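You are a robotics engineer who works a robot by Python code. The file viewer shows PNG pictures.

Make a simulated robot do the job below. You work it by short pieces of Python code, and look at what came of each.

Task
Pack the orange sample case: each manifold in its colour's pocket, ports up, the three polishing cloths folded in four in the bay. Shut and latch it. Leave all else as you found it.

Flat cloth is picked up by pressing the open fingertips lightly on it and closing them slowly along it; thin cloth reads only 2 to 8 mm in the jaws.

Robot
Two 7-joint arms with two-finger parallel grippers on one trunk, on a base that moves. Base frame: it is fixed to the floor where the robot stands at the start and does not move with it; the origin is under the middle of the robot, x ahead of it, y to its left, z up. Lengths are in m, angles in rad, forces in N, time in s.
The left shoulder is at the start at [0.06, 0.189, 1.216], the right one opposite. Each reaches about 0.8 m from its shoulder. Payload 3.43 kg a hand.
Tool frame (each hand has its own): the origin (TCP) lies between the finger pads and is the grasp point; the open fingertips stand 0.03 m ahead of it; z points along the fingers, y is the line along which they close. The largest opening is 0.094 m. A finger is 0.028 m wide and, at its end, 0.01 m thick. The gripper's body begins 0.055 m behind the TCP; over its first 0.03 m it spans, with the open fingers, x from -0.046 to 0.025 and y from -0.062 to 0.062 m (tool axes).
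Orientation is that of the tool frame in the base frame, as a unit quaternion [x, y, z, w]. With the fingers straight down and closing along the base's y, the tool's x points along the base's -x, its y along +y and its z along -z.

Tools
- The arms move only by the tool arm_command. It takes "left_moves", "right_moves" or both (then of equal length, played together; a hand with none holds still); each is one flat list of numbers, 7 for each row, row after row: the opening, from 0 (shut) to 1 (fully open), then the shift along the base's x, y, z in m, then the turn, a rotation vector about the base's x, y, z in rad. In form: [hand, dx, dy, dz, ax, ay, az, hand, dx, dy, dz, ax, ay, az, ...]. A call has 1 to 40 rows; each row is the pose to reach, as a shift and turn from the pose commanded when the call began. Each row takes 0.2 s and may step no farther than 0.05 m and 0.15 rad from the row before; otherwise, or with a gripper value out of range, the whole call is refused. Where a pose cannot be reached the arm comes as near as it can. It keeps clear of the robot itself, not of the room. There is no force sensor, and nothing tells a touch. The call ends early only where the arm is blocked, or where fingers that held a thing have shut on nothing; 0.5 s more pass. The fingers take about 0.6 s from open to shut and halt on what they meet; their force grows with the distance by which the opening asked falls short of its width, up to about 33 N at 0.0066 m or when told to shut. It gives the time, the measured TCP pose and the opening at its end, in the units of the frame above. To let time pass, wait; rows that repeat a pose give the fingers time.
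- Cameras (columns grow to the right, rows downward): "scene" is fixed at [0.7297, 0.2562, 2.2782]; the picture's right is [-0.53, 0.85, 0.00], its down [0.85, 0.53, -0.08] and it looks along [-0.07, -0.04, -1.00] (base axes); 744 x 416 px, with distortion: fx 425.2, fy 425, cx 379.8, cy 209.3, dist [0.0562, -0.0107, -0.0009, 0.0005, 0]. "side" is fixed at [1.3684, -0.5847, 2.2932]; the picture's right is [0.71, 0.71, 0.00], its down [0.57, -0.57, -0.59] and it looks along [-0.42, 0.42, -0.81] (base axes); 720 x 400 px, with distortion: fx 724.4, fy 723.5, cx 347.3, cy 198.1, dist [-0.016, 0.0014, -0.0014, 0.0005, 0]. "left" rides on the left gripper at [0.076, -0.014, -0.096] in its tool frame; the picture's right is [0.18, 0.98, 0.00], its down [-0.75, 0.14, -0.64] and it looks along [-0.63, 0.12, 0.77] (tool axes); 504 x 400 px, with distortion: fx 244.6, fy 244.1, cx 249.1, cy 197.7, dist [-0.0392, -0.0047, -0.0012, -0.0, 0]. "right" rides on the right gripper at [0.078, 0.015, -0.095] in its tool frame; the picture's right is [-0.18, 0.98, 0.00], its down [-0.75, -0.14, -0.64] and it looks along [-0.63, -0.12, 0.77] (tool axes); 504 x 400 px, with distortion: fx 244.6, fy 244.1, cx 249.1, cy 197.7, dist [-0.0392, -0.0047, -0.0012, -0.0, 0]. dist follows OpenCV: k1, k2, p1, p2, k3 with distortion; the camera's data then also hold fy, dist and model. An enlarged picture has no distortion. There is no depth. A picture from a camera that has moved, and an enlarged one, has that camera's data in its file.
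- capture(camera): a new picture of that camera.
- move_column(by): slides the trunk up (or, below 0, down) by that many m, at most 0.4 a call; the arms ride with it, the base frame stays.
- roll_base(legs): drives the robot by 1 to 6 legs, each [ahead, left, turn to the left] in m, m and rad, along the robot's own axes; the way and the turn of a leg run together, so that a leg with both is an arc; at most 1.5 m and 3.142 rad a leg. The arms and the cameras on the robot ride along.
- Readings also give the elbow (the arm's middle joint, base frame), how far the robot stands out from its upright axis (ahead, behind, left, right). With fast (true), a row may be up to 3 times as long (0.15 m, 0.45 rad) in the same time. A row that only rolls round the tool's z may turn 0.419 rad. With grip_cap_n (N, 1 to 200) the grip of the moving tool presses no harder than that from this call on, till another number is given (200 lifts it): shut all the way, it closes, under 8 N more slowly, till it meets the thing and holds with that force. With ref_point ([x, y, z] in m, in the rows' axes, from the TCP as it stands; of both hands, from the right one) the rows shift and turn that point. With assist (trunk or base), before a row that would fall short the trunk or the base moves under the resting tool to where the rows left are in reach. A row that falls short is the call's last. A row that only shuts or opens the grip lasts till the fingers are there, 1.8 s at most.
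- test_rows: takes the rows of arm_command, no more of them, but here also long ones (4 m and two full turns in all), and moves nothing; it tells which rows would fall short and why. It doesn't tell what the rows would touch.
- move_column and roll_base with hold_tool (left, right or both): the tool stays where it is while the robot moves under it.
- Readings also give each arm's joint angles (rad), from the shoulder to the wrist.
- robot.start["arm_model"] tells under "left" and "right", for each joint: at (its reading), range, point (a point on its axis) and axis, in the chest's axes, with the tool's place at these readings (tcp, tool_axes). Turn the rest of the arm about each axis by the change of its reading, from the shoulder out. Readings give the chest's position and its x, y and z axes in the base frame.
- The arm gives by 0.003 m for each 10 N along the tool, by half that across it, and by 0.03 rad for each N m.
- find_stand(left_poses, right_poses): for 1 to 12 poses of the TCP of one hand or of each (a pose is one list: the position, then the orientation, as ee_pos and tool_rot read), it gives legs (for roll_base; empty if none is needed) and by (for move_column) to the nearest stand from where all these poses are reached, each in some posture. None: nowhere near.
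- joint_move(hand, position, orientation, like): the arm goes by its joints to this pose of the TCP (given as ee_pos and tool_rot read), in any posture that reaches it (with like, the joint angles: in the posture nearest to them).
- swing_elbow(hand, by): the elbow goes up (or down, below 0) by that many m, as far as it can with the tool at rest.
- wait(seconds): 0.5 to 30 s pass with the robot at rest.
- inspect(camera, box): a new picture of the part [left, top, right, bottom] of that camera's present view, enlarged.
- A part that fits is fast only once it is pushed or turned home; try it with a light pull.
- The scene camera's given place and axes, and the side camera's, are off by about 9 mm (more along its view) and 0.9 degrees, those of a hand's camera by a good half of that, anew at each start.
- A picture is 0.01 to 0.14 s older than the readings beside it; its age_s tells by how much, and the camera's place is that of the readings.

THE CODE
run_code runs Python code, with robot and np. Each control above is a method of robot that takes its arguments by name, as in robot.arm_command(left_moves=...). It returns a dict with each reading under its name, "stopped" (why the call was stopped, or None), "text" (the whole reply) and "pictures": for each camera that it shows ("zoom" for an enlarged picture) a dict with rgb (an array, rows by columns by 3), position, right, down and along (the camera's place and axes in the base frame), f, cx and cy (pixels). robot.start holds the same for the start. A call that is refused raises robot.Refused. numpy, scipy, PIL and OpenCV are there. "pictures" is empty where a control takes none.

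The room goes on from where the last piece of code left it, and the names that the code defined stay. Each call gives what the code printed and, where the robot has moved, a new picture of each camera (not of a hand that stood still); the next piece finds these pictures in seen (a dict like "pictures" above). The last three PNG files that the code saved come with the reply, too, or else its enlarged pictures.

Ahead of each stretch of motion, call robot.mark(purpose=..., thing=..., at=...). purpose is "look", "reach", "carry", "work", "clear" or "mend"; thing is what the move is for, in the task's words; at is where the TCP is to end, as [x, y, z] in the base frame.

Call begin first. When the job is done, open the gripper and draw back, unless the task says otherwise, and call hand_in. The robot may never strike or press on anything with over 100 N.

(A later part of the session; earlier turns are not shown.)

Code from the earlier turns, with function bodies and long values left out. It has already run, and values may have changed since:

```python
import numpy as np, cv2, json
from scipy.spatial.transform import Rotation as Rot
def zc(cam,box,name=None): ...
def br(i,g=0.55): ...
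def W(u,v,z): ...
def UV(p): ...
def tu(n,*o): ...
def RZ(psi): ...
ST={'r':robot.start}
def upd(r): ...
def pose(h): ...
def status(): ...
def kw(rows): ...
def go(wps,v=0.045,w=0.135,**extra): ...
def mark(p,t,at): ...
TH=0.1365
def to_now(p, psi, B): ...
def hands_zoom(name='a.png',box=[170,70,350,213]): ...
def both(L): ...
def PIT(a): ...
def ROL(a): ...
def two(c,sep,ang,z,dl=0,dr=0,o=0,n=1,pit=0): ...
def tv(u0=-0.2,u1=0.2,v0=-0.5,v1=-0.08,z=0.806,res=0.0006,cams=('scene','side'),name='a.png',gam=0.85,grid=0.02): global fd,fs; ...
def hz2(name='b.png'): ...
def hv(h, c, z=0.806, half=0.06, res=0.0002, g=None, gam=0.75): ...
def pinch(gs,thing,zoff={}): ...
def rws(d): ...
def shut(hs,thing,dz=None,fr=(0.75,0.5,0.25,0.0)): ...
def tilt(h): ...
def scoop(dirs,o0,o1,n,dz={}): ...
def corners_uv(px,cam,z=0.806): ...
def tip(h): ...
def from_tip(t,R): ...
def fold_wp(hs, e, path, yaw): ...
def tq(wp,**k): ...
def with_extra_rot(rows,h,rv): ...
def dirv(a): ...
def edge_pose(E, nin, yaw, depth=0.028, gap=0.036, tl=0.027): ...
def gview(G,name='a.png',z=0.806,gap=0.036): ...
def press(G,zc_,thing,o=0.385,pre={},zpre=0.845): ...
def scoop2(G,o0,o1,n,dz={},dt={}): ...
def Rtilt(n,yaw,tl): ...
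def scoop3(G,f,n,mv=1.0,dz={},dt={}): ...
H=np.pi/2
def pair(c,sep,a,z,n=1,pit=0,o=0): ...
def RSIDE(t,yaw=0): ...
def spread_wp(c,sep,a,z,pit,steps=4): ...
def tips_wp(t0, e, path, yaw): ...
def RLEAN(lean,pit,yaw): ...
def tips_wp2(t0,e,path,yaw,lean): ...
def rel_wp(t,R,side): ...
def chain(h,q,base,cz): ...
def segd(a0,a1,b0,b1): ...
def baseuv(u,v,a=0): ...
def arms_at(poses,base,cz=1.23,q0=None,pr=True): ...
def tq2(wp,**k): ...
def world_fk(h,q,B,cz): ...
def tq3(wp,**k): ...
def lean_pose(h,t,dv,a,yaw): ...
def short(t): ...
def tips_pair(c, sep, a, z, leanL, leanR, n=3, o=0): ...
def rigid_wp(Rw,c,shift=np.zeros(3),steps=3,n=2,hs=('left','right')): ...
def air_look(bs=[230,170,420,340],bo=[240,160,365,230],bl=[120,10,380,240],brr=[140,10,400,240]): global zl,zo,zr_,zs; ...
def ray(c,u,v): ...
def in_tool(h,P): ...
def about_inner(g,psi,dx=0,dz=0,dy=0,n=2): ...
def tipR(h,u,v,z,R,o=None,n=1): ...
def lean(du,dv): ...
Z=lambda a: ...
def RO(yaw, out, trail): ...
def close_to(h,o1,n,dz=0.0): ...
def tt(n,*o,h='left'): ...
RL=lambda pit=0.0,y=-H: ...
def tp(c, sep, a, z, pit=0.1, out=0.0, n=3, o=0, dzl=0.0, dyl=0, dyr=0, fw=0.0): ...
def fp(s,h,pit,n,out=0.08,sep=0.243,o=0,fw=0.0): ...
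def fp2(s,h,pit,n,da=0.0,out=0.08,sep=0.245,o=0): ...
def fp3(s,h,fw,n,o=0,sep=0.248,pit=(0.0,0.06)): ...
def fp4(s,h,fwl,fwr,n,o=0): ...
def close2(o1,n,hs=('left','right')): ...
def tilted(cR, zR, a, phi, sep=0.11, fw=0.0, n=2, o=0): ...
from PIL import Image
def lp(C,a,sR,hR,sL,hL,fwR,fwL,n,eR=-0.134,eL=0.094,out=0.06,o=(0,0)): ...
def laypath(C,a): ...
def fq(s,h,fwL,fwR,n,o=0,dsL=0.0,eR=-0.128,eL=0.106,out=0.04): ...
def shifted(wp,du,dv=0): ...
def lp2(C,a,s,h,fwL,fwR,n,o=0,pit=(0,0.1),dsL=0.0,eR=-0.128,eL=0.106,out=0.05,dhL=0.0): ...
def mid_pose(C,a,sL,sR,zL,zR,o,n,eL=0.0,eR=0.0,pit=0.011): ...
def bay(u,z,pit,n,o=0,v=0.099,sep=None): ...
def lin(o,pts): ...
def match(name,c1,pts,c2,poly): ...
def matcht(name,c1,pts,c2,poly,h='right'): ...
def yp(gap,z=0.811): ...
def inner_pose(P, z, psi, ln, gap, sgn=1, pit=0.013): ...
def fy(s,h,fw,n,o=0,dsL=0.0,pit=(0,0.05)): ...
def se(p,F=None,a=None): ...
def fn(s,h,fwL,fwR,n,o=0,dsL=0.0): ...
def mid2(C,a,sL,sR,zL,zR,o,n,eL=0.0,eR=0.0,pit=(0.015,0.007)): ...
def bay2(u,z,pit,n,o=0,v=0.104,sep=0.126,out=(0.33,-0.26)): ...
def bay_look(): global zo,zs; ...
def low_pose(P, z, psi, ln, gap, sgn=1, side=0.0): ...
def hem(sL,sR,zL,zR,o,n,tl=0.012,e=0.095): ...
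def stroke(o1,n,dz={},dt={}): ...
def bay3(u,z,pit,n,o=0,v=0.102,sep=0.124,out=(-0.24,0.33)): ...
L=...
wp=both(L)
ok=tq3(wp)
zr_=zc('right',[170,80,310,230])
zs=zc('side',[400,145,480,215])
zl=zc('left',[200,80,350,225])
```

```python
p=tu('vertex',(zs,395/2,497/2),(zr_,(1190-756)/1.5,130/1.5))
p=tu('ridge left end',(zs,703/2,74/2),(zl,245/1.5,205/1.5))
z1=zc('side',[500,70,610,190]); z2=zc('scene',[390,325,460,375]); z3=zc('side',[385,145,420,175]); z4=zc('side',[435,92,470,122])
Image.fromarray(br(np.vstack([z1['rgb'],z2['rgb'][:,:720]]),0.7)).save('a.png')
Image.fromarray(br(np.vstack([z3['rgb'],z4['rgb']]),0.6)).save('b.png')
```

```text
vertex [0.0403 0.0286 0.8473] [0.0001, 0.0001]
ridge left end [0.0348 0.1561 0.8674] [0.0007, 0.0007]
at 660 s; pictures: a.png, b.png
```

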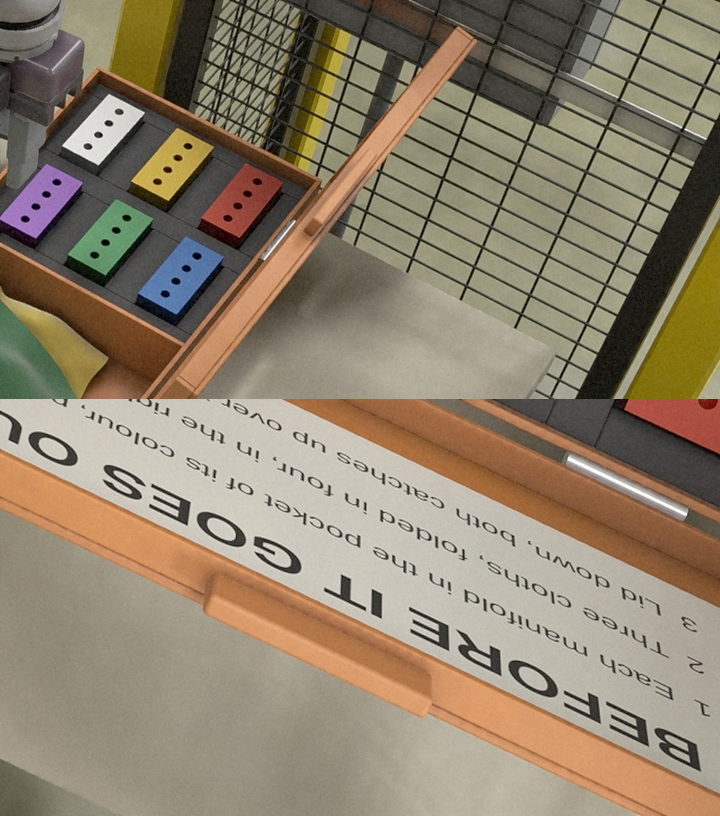

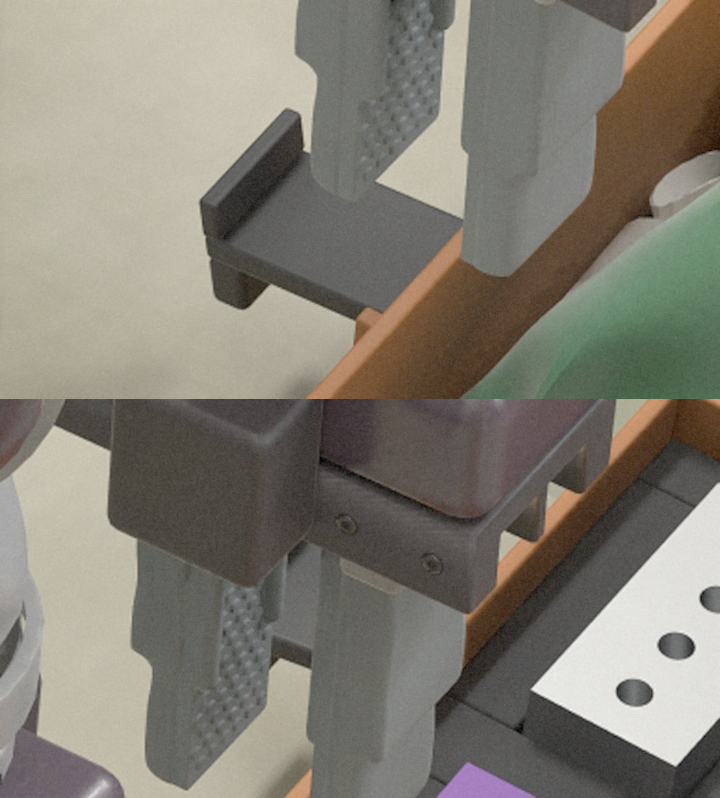

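```python
z1=zc('side',[535,105,575,145]); z2=zc('scene',[402,340,442,372]); z5=zc('side',[505,145,545,185]); z6=zc('scene',[345,305,375,332])
Image.fromarray(br(np.vstack([z1['rgb'],z2['rgb'][:,:720]]),0.9)).save('a.png'); Image.fromarray(br(np.vstack([z5['rgb'],z6['rgb'][:,:720]]),0.9)).save('b.png')
```

```text
at 660 s; pictures: a.png, b.png
```

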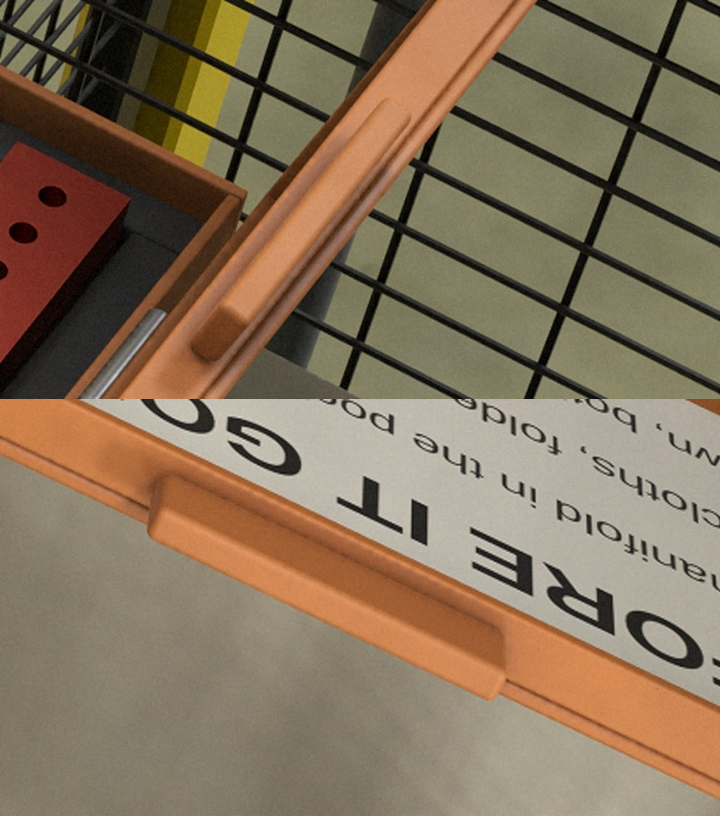

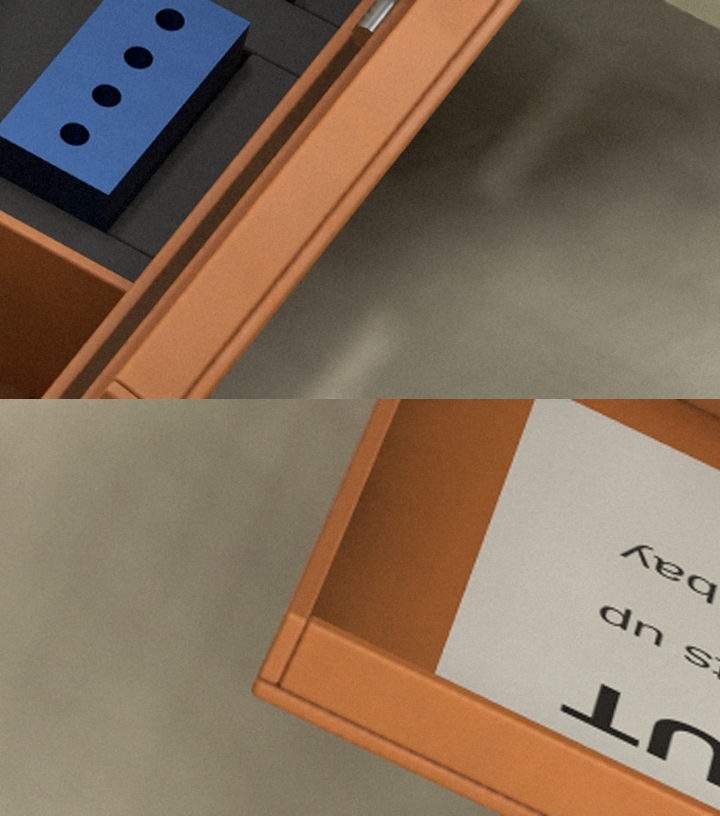

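```python
a=tu('top inner right',(z1,221,302),(z2,157,506-399)); b=tu('top outer right',(z1,248,325),(z2,148,535-399)); c=tu('base inner right',(z1,190,345),(z2,166,474-399))
d=tu('top inner left',(z1,389,97),(z2,504,666-399)); e=tu('top outer left',(z1,411,115),(z2,494,699-399))
HG=np.array([0.2096,0.8765])
for n,p in zip('abcde',(a,b,c,d,e)):
    q=np.array([p[0],p[2]])-HG; print(n,np.linalg.norm(q),np.degrees(np.arctan2(q[1],-q[0])))
```

```text
top inner right [0.275  0.1581 1.0946] [0.0004, 0.0004]
top outer right [0.282  0.1595 1.0905] [0.0004, 0.0004]
base inner right [0.2713 0.1596 1.0762] [0.0, 0.0]
top inner left [0.2747 0.2376 1.0924] [0.001, 0.001]
top outer left [0.2814 0.2385 1.09  ] [0.0001, 0.0001]
a 0.2277485323526386 106.6969933561963
b 0.2258741576638618 108.6866823228515
c 0.20901877336568714 107.17602332601896
d 0.2254831615243486 106.79364190541757
e 0.2252823859096385 108.58024289740527
at 660 s; pictures: none, as the robot has not moved
```

```python
HGh=np.array([0.2096+0.003,0.8765])
def hp(h,u,v,z,p,o,n=1,yaw=0.0):
    # fingertip centre at (u,v,z), pitch p (fingers point forward), jaws in the u-z plane, camera outward
    R=Rot.from_rotvec([0,0,yaw])*PIT(p)*RZ(TH+(-H if h=='left' else H)); return (from_tip(W(u,v,z),R),R,o,n)
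def lidp(th,p,g,D,off,n=1,v=0.205,r=0.226):
    th=np.radians(th); T=HGh+r*np.array([-np.cos(th),np.sin(th)]); d=np.array([np.sin(p),-np.cos(p)]); nn=np.array([np.cos(p),np.sin(p)])
    t=T+D*d+off*nn; return hp('left',t[0],v,t[1],p,g/0.094,n)
base=ST['r']['robot x, y, heading']
for p in (0.3,0.45,0.6):
    w=lidp(107.7,p,0.05,0.02,-0.01); print(p); arms_at({'left':w[:2]},base,cz=1.2345)
    w=lidp(107.7,p,0.05,-0.025,-0.005); arms_at({'left':w[:2]},base,cz=1.2345)
for th,p in ((90,0.45),(64,0.5),(30,0.75),(1,1.0)):
    w=lidp(th,p,0.03,0.02,0); print(th,p); arms_at({'left':w[:2]},base,cz=1.2345)
for h,v in (('right',0.079),('left',0.317)):
    for u,z,p in ((-0.06,0.822,0.8),(-0.06,0.822,0.6),(-0.015,0.885,0.8),(-0.015,0.885,1.0)):
        w=hp(h,u,v,z,p,0); print(h,u,z,p); arms_at({h:w[:2]},base,cz=1.2345)
```

```text
0.3
   left [-0.01  1.18 -0.13  0.85 -0.    0.95 -1.56] err 0.0000 elbow [-0.059  0.208  1.347]
   left [-0.01  1.09 -0.22  0.99 -0.    0.95 -1.56] err 0.0049 elbow [-0.075  0.208  1.383]
0.45
   left [-0.01  0.99  0.01  1.07 -0.01  0.62 -1.55] err 0.0000 elbow [-0.075  0.208  1.379]
   left [-0.01  0.88 -0.    1.15 -0.01  0.66 -1.55] err 0.0000 elbow [-0.094  0.208  1.412]
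0.6
   left [-0.01  0.89  0.07  1.24 -0.02  0.33 -1.54] err 0.0000 elbow [-0.086  0.208  1.397]
   left [-0.01  0.76  0.08  1.35 -0.02  0.36 -1.54] err 0.0000 elbow [-0.11   0.208  1.431]
90 0.45
   left [-0.01  0.73  0.1   1.41 -0.01  0.45 -1.55] err 0.0000 elbow [-0.115  0.208  1.436]
64 0.5
   left [-0.02  0.42  0.3   1.85 -0.11  0.07 -1.44] err 0.0000 elbow [-0.165  0.208  1.477]
30 0.75
   left [-0.03  0.4   0.72  2.11  0.03 -0.84 -1.57] err 0.0000 elbow [-0.141  0.205  1.419]
1 1.0
   left [-0.04  0.85  1.06  1.7   0.04 -1.47 -1.55] err 0.0000 elbow [-0.103  0.201  1.254]
right -0.06 0.822 0.8
   right [-1.08  1.04  0.67  1.6   0.95 -0.89 -1.38] err 0.0000 elbow [-0.223  0.089  1.258]
right -0.06 0.822 0.6
   right [-0.97  0.98  0.59  1.67  0.85 -0.66 -1.43] err 0.0000 elbow [-0.196  0.074  1.289]
right -0.015 0.885 0.8
   right [-0.95  0.86  0.61  1.72  0.9  -0.83 -1.51] err 0.0000 elbow [-0.196  0.062  1.321]
right -0.015 0.885 1.0
   right [-1.03  0.93  0.7   1.62  0.97 -1.06 -1.45] err 0.0000 elbow [-0.214  0.077  1.285]
left -0.06 0.822 0.8
   left [ 0.67  0.96  0.97  1.72 -0.5  -1.22 -1.89] err 0.0000 elbow [-0.152  0.378  1.24 ]
left -0.06 0.822 0.6
   left [ 0.56  0.86  0.87  1.81 -0.37 -0.96 -1.83] err 0.0000 elbow [-0.13   0.356  1.279]
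left -0.015 0.885 0.8
   left [ 0.54  0.72  0.88  1.88 -0.42 -1.1  -1.76] err 0.0000 elbow [-0.135  0.346  1.316]
left -0.015 0.885 1.0
   left [ 0.62  0.82  0.99  1.76 -0.52 -1.36 -1.82] err 0.0000 elbow [-0.147  0.364  1.272]
at 660 s; pictures: none, as the robot has not moved
```

```python
def pat(z,n,o=0.25): return (hp('left',0.05,0.163,z,0.03,o,n),hp('right',0.056,0.043,z,0.03,o,n))
L=[pat(0.885,2),pat(0.829,3),pat(0.829,1),pat(0.875,2),(hp('left',0.06,0.185,0.97,0.12,0.35,3),hp('right',0.01,0.03,0.95,0.15,0.2,3))]
wp=both(L); ok=tq3(wp); print(ok)
if ok[0]:
    mark('work','polishing cloths',wp['left'][1][0]); r=go(wp); status()
    zs=zc('side',[400,145,480,215]); Image.fromarray(br(zs['rgb'],0.65)).resize((1440,798)).save('a.png')
    zr_=zc('right',[130,80,310,230]); zl=zc('left',[160,60,350,215]); Image.fromarray(br(np.hstack([zl['rgb'],zr_['rgb']]),0.6)).save('b.png')
```

```text
(True, 'every row is in reach', 11)
left [0.702  0.4537 1.0002] uv [0.0559 0.1846 1.0002] rot [ 0.0982 -0.0851 -1.43  ] gap 0.0325 q [-0.073, 0.609, 0.316, 1.765, -0.031, 0.333, -1.463]
right [0.6729 0.2934 0.9793] uv [0.0053 0.0297 0.9793] rot [-0.1156 -0.1292  1.7019] gap 0.0187 q [-0.532, 0.525, 0.574, 1.6, -0.251, 0.318, -0.808]
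t 663.4 base [0.2536, 0.2302, 0.135] chest [0.2561, 0.2322, 1.2344] stopped None
at 663 s; pictures: scene, right, left, side, a.png, b.png
```

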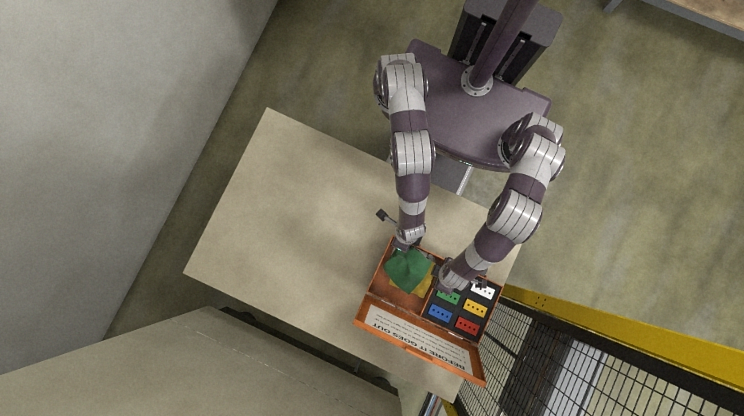

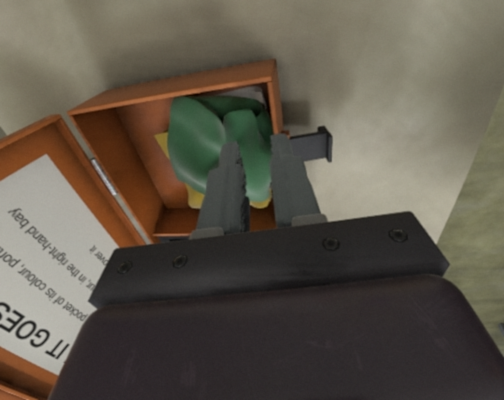

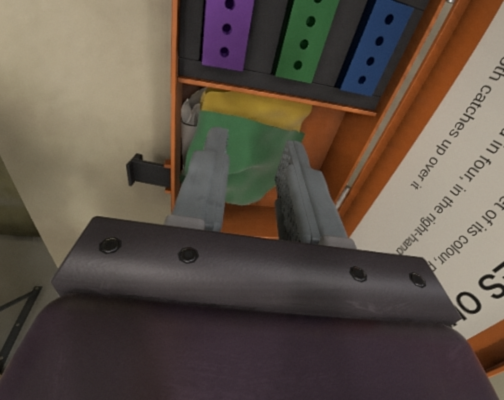

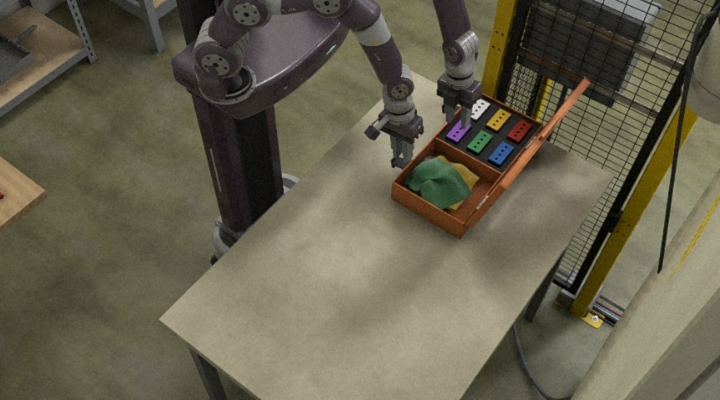

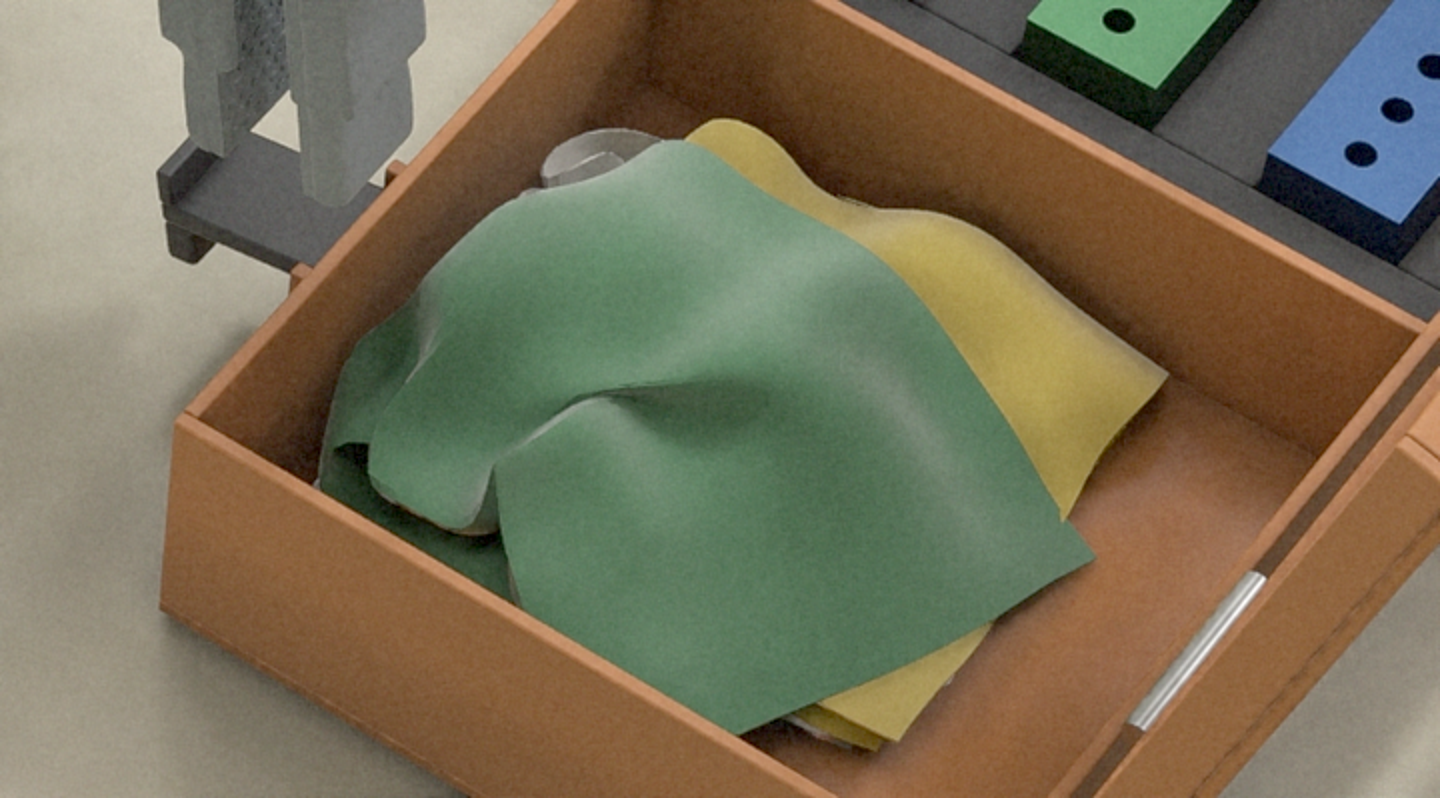

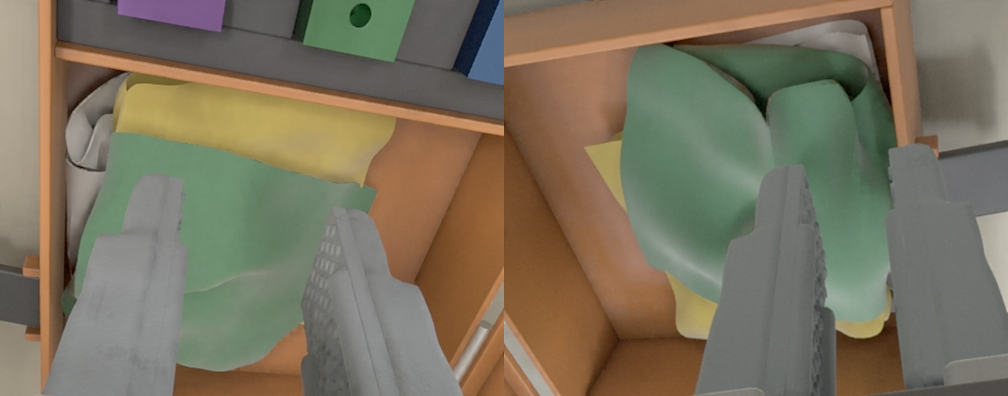

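```python
L=[(hp('left',0.14,0.2,1.09,0.32,0.45,3),hp('right',-0.05,0.05,0.935,0.35,0.05,3)),
   (hp('left',0.228,0.205,1.128,0.43,0.53,2),hp('right',-0.085,0.066,0.905,0.52,0,2)),
   (lidp(107.7,0.45,0.05,-0.016,-0.008,2),hp('right',-0.095,0.072,0.885,0.6,0,2))]
wp=both(L); ok=tq3(wp); print(ok)
if ok[0]:
    mark('reach','lid of the sample case',wp['left'][-1][0]); r=go(wp); status()
    hands_zoom('b.png',[110,20,410,258])
    zs=zc('side',[500,80,610,190]); Image.fromarray(br(zs['rgb'],0.8)).save('a.png')
```

```text
(False, "right hand would fall short: row 8, 9 (row 8: the arm would meet the robot's body; short by 0.003 m and 0.017 rad; the last pose is in reach with the trunk moved by -0.1 m; with assist the robot looks for a place from which the rows are in reach)", 9)
at 663 s; pictures: scene, side
```

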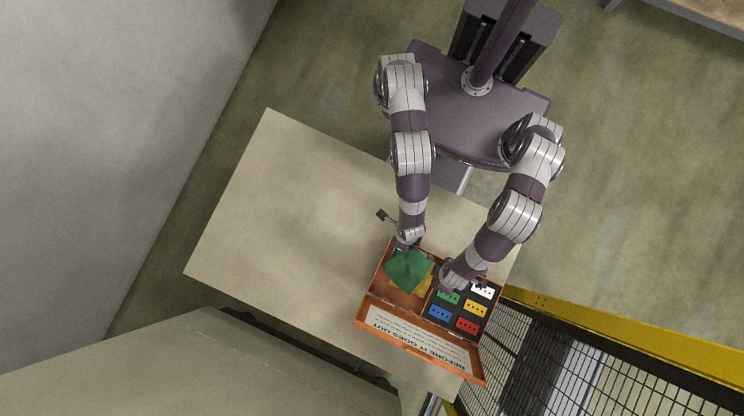

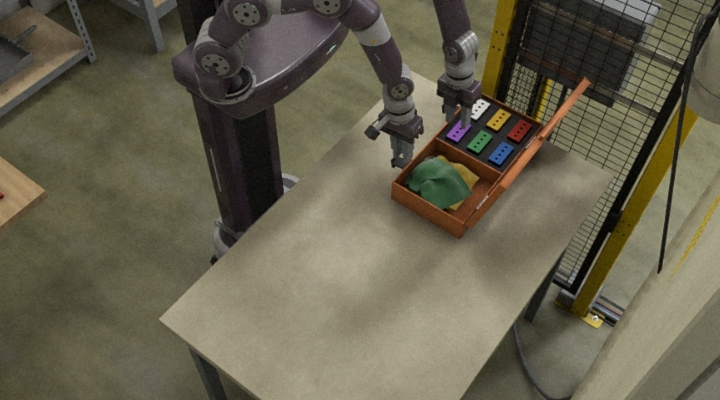

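```python
def tl_(wp):
    rows={}
    for h,L in wp.items():
        p0,Rs=pose(h); rows[h]=np.array([[w[2],*(np.array(w[0])-p0),*(w[1]*Rs.inv()).as_rotvec()] for w in L])
    return robot.test_rows(**kw(rows))['text'][:330]
park=hp('right',-0.03,-0.06,0.93,0.3,0)
for pe in (1.0,0.85,0.7):
    LL=[hp('left',0.14,0.2,1.09,0.32,0.45),lidp(107.7,0.45,0.05,0.02,-0.008),lidp(64,0.48,0.03,0.02,0),lidp(30,0.45+(pe-0.45)*0.55,0.03,0.02,0),lidp(1,pe,0.034,0.012,0.01)]
    print('lid',pe,tl_({'left':LL,'right':[park]*5}))
for p in (0.8,0.6):
  for yaw in (0,0.3,0.6):
    LL=[hp('right',-0.06,0.06,0.9,p*0.7,0,yaw=yaw),hp('right',-0.075,0.075,0.825,p,0,yaw=yaw),hp('right',-0.052,0.079,0.822,p,0,yaw=yaw),hp('right',-0.05,0.079,0.86,p,0,yaw=yaw),hp('right',-0.012,0.079,0.885,p,0,yaw=yaw)]
    print('R',p,yaw,tl_({'right':LL,'left':[hp('left',0.1,0.2,0.95,0.2,0)]*5}))
    LL=[hp('left',-0.06,0.3,0.9,p*0.7,0,yaw=yaw/2),hp('left',-0.075,0.317,0.825,p,0,yaw=yaw/2),hp('left',-0.052,0.317,0.822,p,0,yaw=yaw/2),hp('left',-0.05,0.317,0.86,p,0,yaw=yaw/2),hp('left',-0.012,0.317,0.885,p,0,yaw=yaw/2)]
    print('L',p,yaw/2,tl_({'left':LL}))
```

```text
lid 1.0 every row is in reach
lid 0.85 every row is in reach
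lid 0.7 every row is in reach
R 0.8 0 right hand would fall short: row 2, 3, 4 (row 2: the arm would meet the robot's body; short by 0.051 m and 0.157 rad; another posture of the arm reaches the last pose; with assist the robot looks for a place from which the rows are in reach)
L 0.8 0.0 every row is in reach
R 0.8 0.3 right hand would fall short: row 2 (row 2: the arm would meet the robot's body; short by 0.033 m and 0.087 rad; another posture of the arm reaches the last pose; with assist the robot looks for a place from which the rows are in reach)
L 0.8 0.15 every row is in reach
R 0.8 0.6 right hand would fall short: row 1, 2, 3, 4, 5 (row 1: joint 3 at its end (1 is at the shoulder); short by 0.031 m and 0.227 rad; another posture of the arm reaches the last pose; with assist the robot looks for a place from which the rows are in reach)
L 0.8 0.3 left hand would fall short: row 1, 2, 3, 4, 5 (row 1: joint 3 at its end (1 is at the shoulder); short by 0.075 m and 0.227 rad; another posture of the arm reaches the last pose; with assist the robot looks for a place from which the rows are in reach)
R 0.6 0 every row is in reach
L 0.6 0.0 every row is in reach
R 0.6 0.3 every row is in reach
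L 0.6 0.15 every row is in reach
R 0.6 0.6 right hand would fall short: row 1, 2, 3, 4, 5 (row 1: joint 3 at its end (1 is at the shoulder); short by 0.007 m and 0.052 rad; another posture of the arm reaches the last pose; with assist the robot looks for a place from which the rows are in reach)
L 0.6 0.3 left hand would fall short: row 1, 2, 3, 4, 5 (row 1: joint 3 at its end (1 is at the shoulder); short by 0.045 m and 0.105 rad; another posture of the arm reaches the last pose; with assist the robot looks for a place from which the rows are in reach)
at 663 s; pictures: scene, side
```

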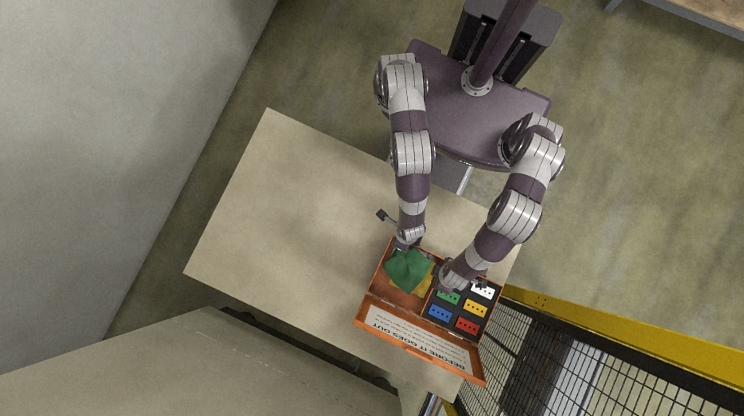

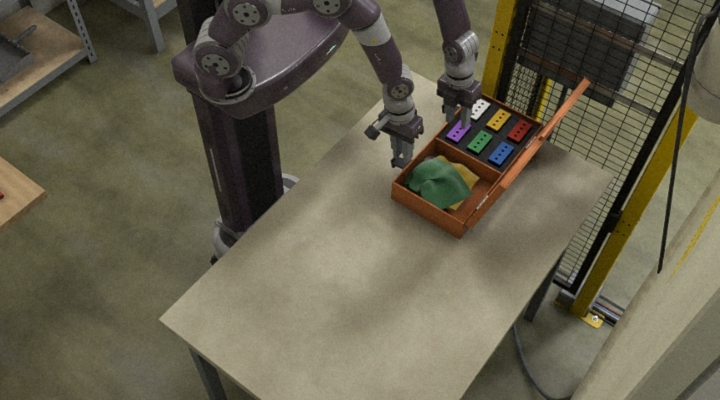

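```python
L=[(hp('left',0.14,0.2,1.09,0.32,0.45,3),hp('right',-0.04,0.04,0.935,0.3,0.05,3)),
   (hp('left',0.228,0.205,1.128,0.43,0.53,2),hp('right',-0.066,0.05,0.91,0.42,0,2)),
   (lidp(107.7,0.45,0.05,-0.016,-0.008,2),hp('right',-0.073,0.055,0.895,0.47,0,2))]
wp=both(L); ok=tq3(wp); print(ok)
if ok[0]:
    mark('reach','lid of the sample case',wp['left'][-1][0]); r=go(wp); status()
    hands_zoom('b.png',[110,20,410,258])
    zs=zc('side',[500,60,610,170]); Image.fromarray(br(zs['rgb'],0.8)).save('a.png')
```

```text
(True, 'every row is in reach', 9)
left [0.8953 0.5011 1.1295] uv [0.2539 0.2052 1.1295] rot [ 0.3674 -0.3278 -1.4123] gap 0.0484 q [-0.012, 0.852, 0.045, 1.159, -0.002, 0.634, -1.557]
right [0.5794 0.3058 0.9216] uv [-0.0856  0.0547  0.9216] rot [-0.3469 -0.3994  1.673 ] gap 0.0 q [-0.885, -0.021, 1.677, 1.115, -1.417, 0.36, 0.658]
t 666.5 base [0.2535, 0.2302, 0.135] chest [0.2555, 0.2323, 1.2337] stopped None
at 666 s; pictures: scene, right, left, side, b.png, a.png
```

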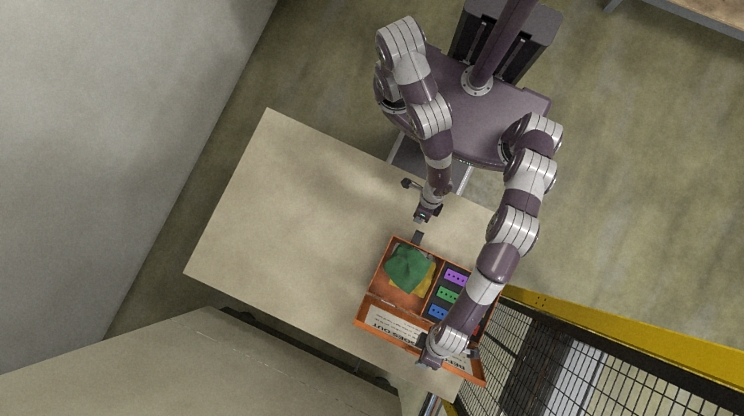

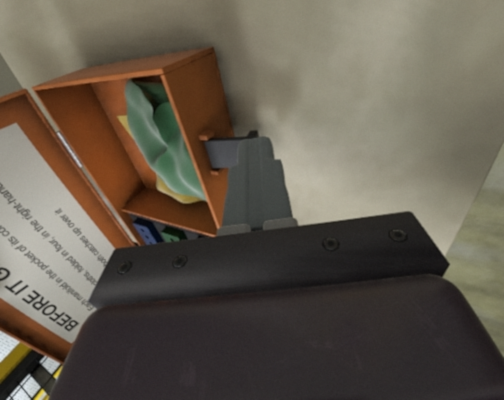

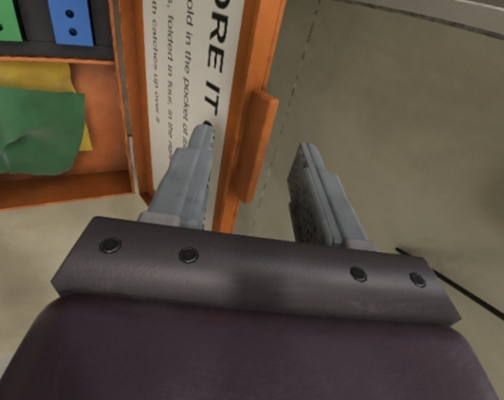

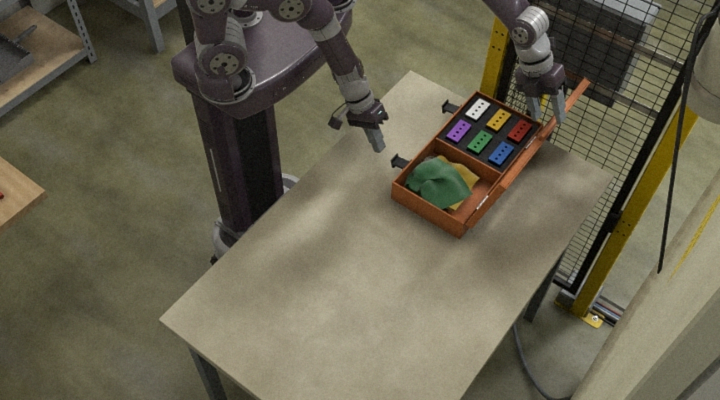

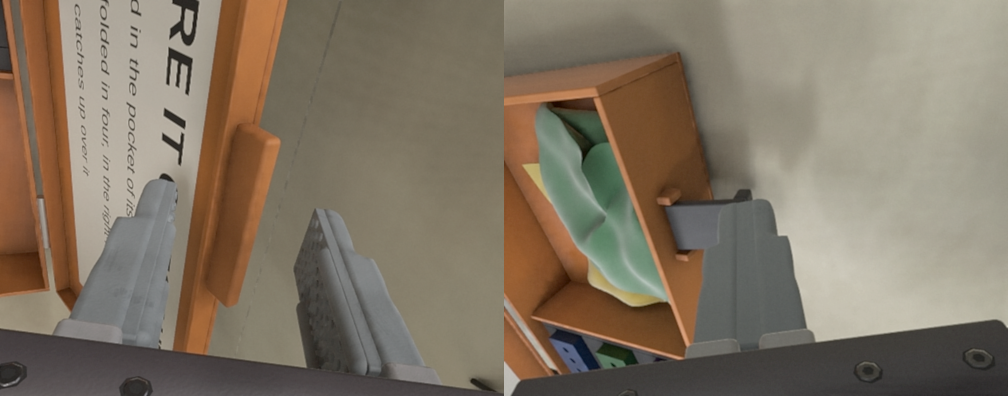

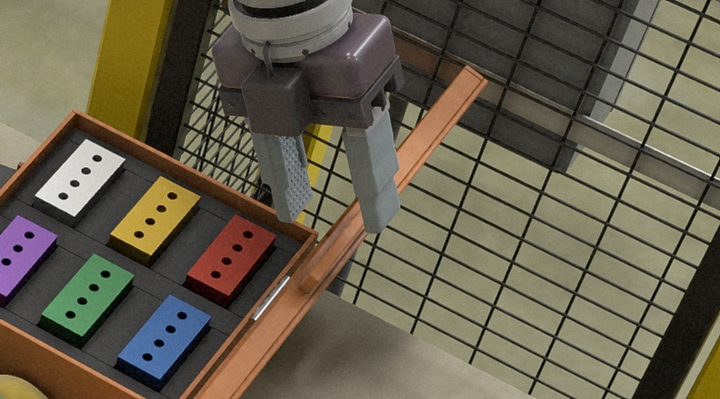

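```python
zl=zc('left',[110,20,410,258])
def onv(c,px,v):
    o,d=ray(c,*px); o_=UV(o); d_=UV(o+d)-o_; return o_+d_*(v-o_[1])/d_[1]
# two-point fit: left and right ends of the tab's outer top edge lie 0.079 apart along v
for nm,a,b in (('outer',(280,139),(238,304)),('inner',(264,138),(226,306))):
    best=min(((np.linalg.norm((onv(zl,a,v)-onv(zl,b,v-0.079))[[0,2]]),v) for v in np.arange(0.225,0.25,0.0005)))
    print(nm,best,onv(zl,a,best[1]),onv(zl,b,best[1]-0.079))
print(UV(tip('left')))
```

```text
outer (np.float64(0.0010804680768691502), np.float64(0.23800000000000002)) [0.279  0.238  1.0944] [0.2799 0.159  1.0949]
inner (np.float64(0.0012476454821394377), np.float64(0.23800000000000002)) [0.2725 0.238  1.094 ] [0.2735 0.159  1.0948]
[0.267  0.205  1.1025]
at 666 s; pictures: 2244_zoom.png
```

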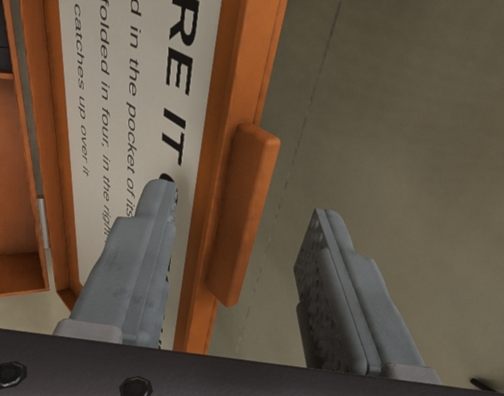

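```python
HGh=np.array([0.2095,0.8775])
ref_sc=zc('scene',[345,225,510,390])
L=[lidp(107.7,0.45,0.044,0.02,-0.01,2),lidp(103,0.45,0.036,0.02,-0.014,2),lidp(95,0.45,0.03,0.02,-0.0115,2),lidp(87,0.45,0.027,0.02,-0.006,2)]
wp={'left':L}; ok=tq3(wp); print(ok)
if ok[0]:
    mark('work','lid of the sample case',wp['left'][-1][0]); r=go(wp); status(); print(r['left_ee_pos']-L[-1][0],tilt('left'))
    zl=zc('left',[110,20,410,258]); Image.fromarray(br(zl['rgb'],0.8)).save('b.png')
    sc=zc('scene',[345,225,510,390]); Image.fromarray(br(np.vstack([ref_sc['rgb'],sc['rgb']]),0.8)).save('a.png')
```

```text
(True, 'every row is in reach', 8)
left [0.8299 0.4914 1.11  ] uv [0.1878 0.2045 1.11  ] rot [ 0.3736 -0.323  -1.4064] gap 0.0271 q [-0.019, 0.611, 0.194, 1.496, -0.035, 0.387, -1.518]
right [0.5794 0.3058 0.9217] uv [-0.0856  0.0547  0.9217] rot [-0.3469 -0.3994  1.673 ] gap 0.0 q [-0.883, -0.021, 1.676, 1.115, -1.417, 0.358, 0.658]
t 668.5 base [0.2535, 0.2302, 0.135] chest [0.2552, 0.2322, 1.2337] stopped None
[-0.0001 -0.0005  0.0004] [0.4379 0.0021]
at 668 s; pictures: scene, left, side, b.png, a.png
```

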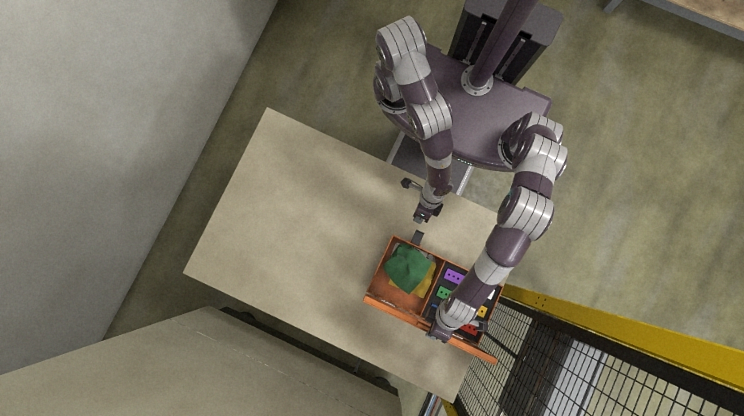

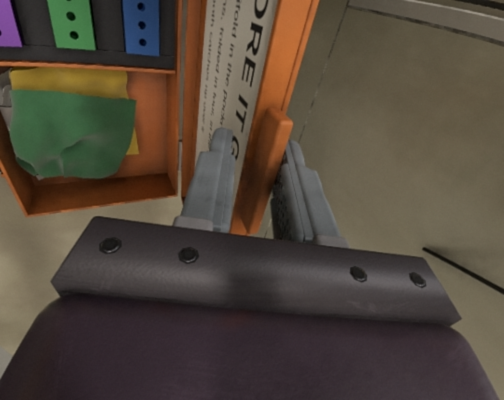

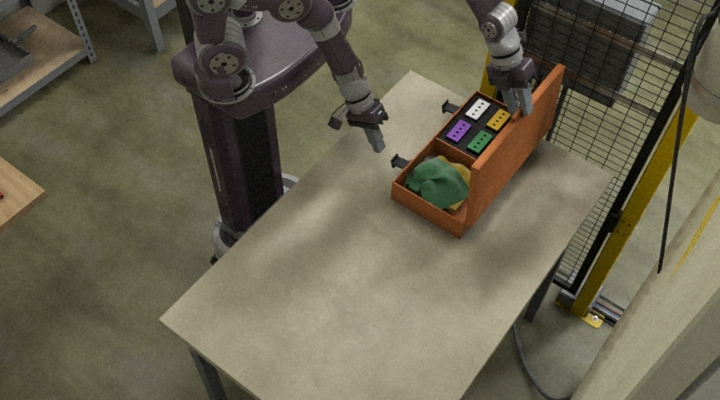

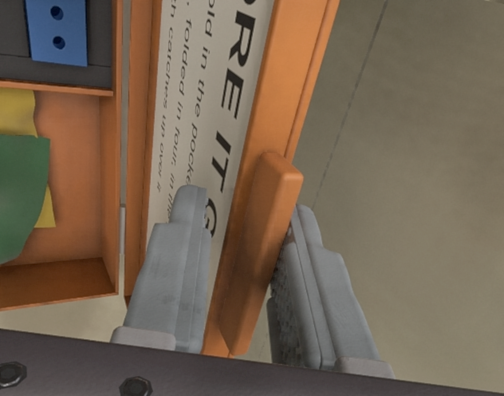

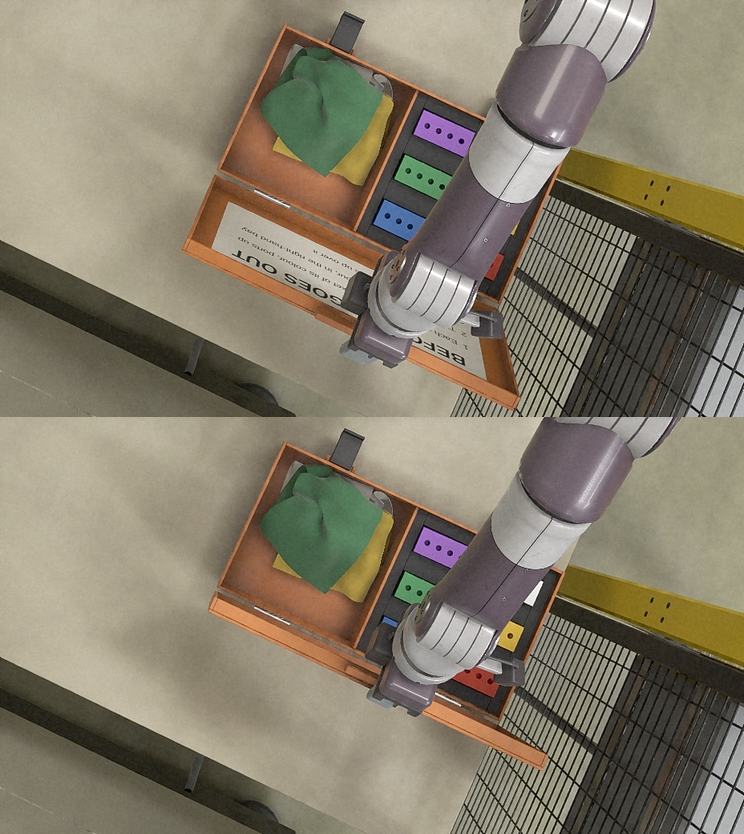

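```python
L=[lidp(74,0.45,0.026,0.02,-0.003,2),lidp(59,0.51,0.026,0.02,0,2),lidp(44,0.63,0.027,0.02,0.002,2),lidp(29,0.77,0.029,0.018,0.004,2),lidp(13,0.91,0.03,0.016,0.006,3)]
wp={'left':L}; ok=tq3(wp); print(ok)
if ok[0]:
    mark('work','lid of the sample case',wp['left'][-1][0]); r=go(wp); status(); print(r['left_ee_pos']-L[-1][0],tilt('left'))
    hands_zoom('b.png',[110,20,410,258])
    zs=zc('side',[380,80,520,230]); Image.fromarray(br(zs['rgb'],0.8)).save('a.png')
```

```text
(False, 'left hand would fall short: row 7, 8, 9, 10, 11 (row 7: joint 2, 5 at its end (1 is at the shoulder); short by 0.021 m and 0.052 rad; another posture of the arm reaches the last pose; with assist the robot looks for a place from which the rows are in reach)', 11)
at 668 s; pictures: scene, side
```

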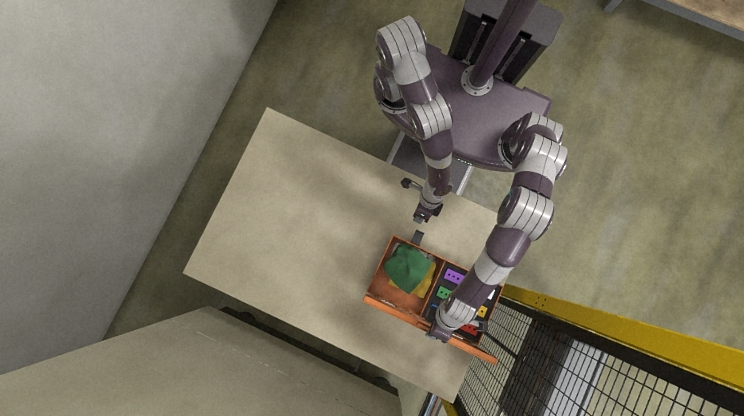

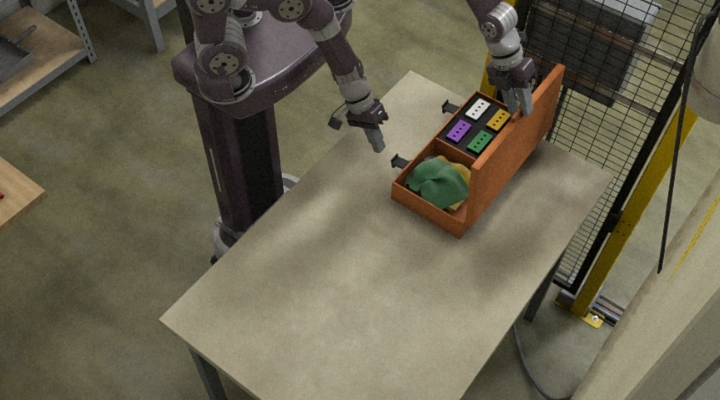

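```python
def lidq(th,p,g,D,off,n=1,v=0.205,yaw=0.0,r=0.226):
    th=np.radians(th); T=HGh+r*np.array([-np.cos(th),np.sin(th)]); d=np.array([np.sin(p),-np.cos(p)]); nn=np.array([np.cos(p),np.sin(p)])
    t=T+D*d+off*nn; return hp('left',t[0],v,t[1],p,g/0.094,n,yaw=yaw)
def lidpath(yaw,ps=(0.45,0.51,0.63,0.77,0.91),ns=(2,2,2,2,3)):
    return [lidq(th,p,g,D,off,n,yaw=yaw) for (th,g,D,off),p,n in zip(((74,0.026,0.02,-0.003),(59,0.026,0.02,0),(44,0.027,0.02,0.002),(29,0.029,0.018,0.004),(13,0.03,0.016,0.006)),ps,ns)]
for yaw in (-0.01,-0.02,-0.03,-0.045):
    for ps in ((0.45,0.51,0.63,0.77,0.91),(0.5,0.72,0.85,0.92,0.97)):
        L=lidpath(yaw,ps)+[lidq(0,1.0,0.03,0.014,0.007,2,yaw=yaw)]; ok=tq3({'left':L}); print(yaw,ps,ok[0],ok[1][:110])
```

```text
-0.01 (0.45, 0.51, 0.63, 0.77, 0.91) True every row is in reach
-0.01 (0.5, 0.72, 0.85, 0.92, 0.97) True every row is in reach
-0.02 (0.45, 0.51, 0.63, 0.77, 0.91) True every row is in reach
-0.02 (0.5, 0.72, 0.85, 0.92, 0.97) True every row is in reach
-0.03 (0.45, 0.51, 0.63, 0.77, 0.91) True every row is in reach
-0.03 (0.5, 0.72, 0.85, 0.92, 0.97) True every row is in reach
-0.045 (0.45, 0.51, 0.63, 0.77, 0.91) False left hand would fall short: row 6, 7, 8, 9, 10, 11, 12, 13 (row 6: joint 2 at its end (1 is at the shoulder); 
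-0.045 (0.5, 0.72, 0.85, 0.92, 0.97) True every row is in reach
at 668 s; pictures: scene, side
```

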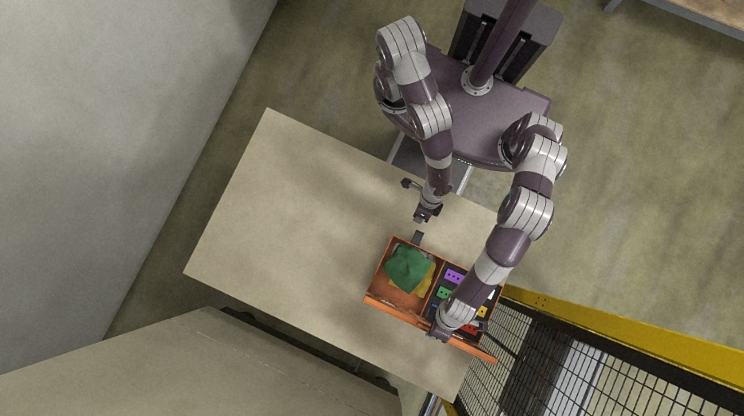

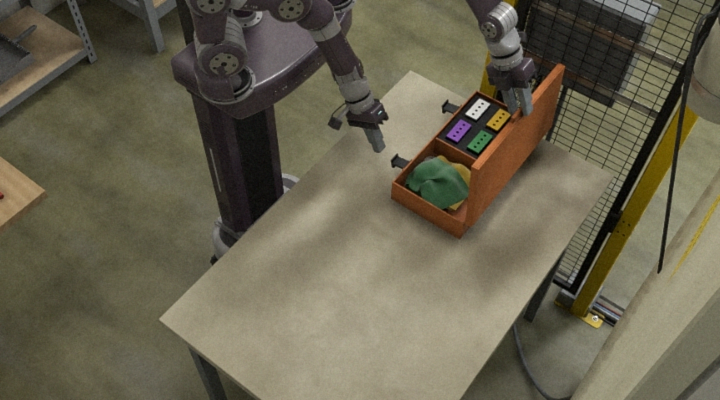

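```python
L=lidpath(-0.022,(0.5,0.72,0.85,0.92,0.97))
wp={'left':L}; ok=tq3(wp); print(ok)
if ok[0]:
    mark('work','lid of the sample case',wp['left'][-1][0]); r=go(wp); status(); print(r['left_ee_pos']-L[-1][0],tilt('left'))
    hands_zoom('b.png',[110,20,410,258])
    zs=zc('side',[380,80,520,230]); Image.fromarray(br(zs['rgb'],0.8)).save('a.png')
```

```text
(True, 'every row is in reach', 11)
left [0.6253 0.4647 0.9399] uv [-0.0185  0.2059  0.9399] rot [ 0.7874 -0.6991 -1.3304] gap 0.0304 q [-0.026, 0.609, 1.031, 1.916, 0.009, -1.384, -1.567]
right [0.5794 0.3059 0.922 ] uv [-0.0856  0.0548  0.922 ] rot [-0.3469 -0.3994  1.673 ] gap 0.0 q [-0.883, -0.021, 1.674, 1.115, -1.417, 0.358, 0.656]
t 671.0 base [0.2535, 0.2302, 0.135] chest [0.2548, 0.2324, 1.2337] stopped None
[ 0.0003  0.0004 -0.0013] [ 0.8239 -0.0155]
at 671 s; pictures: scene, left, side, b.png, a.png
```

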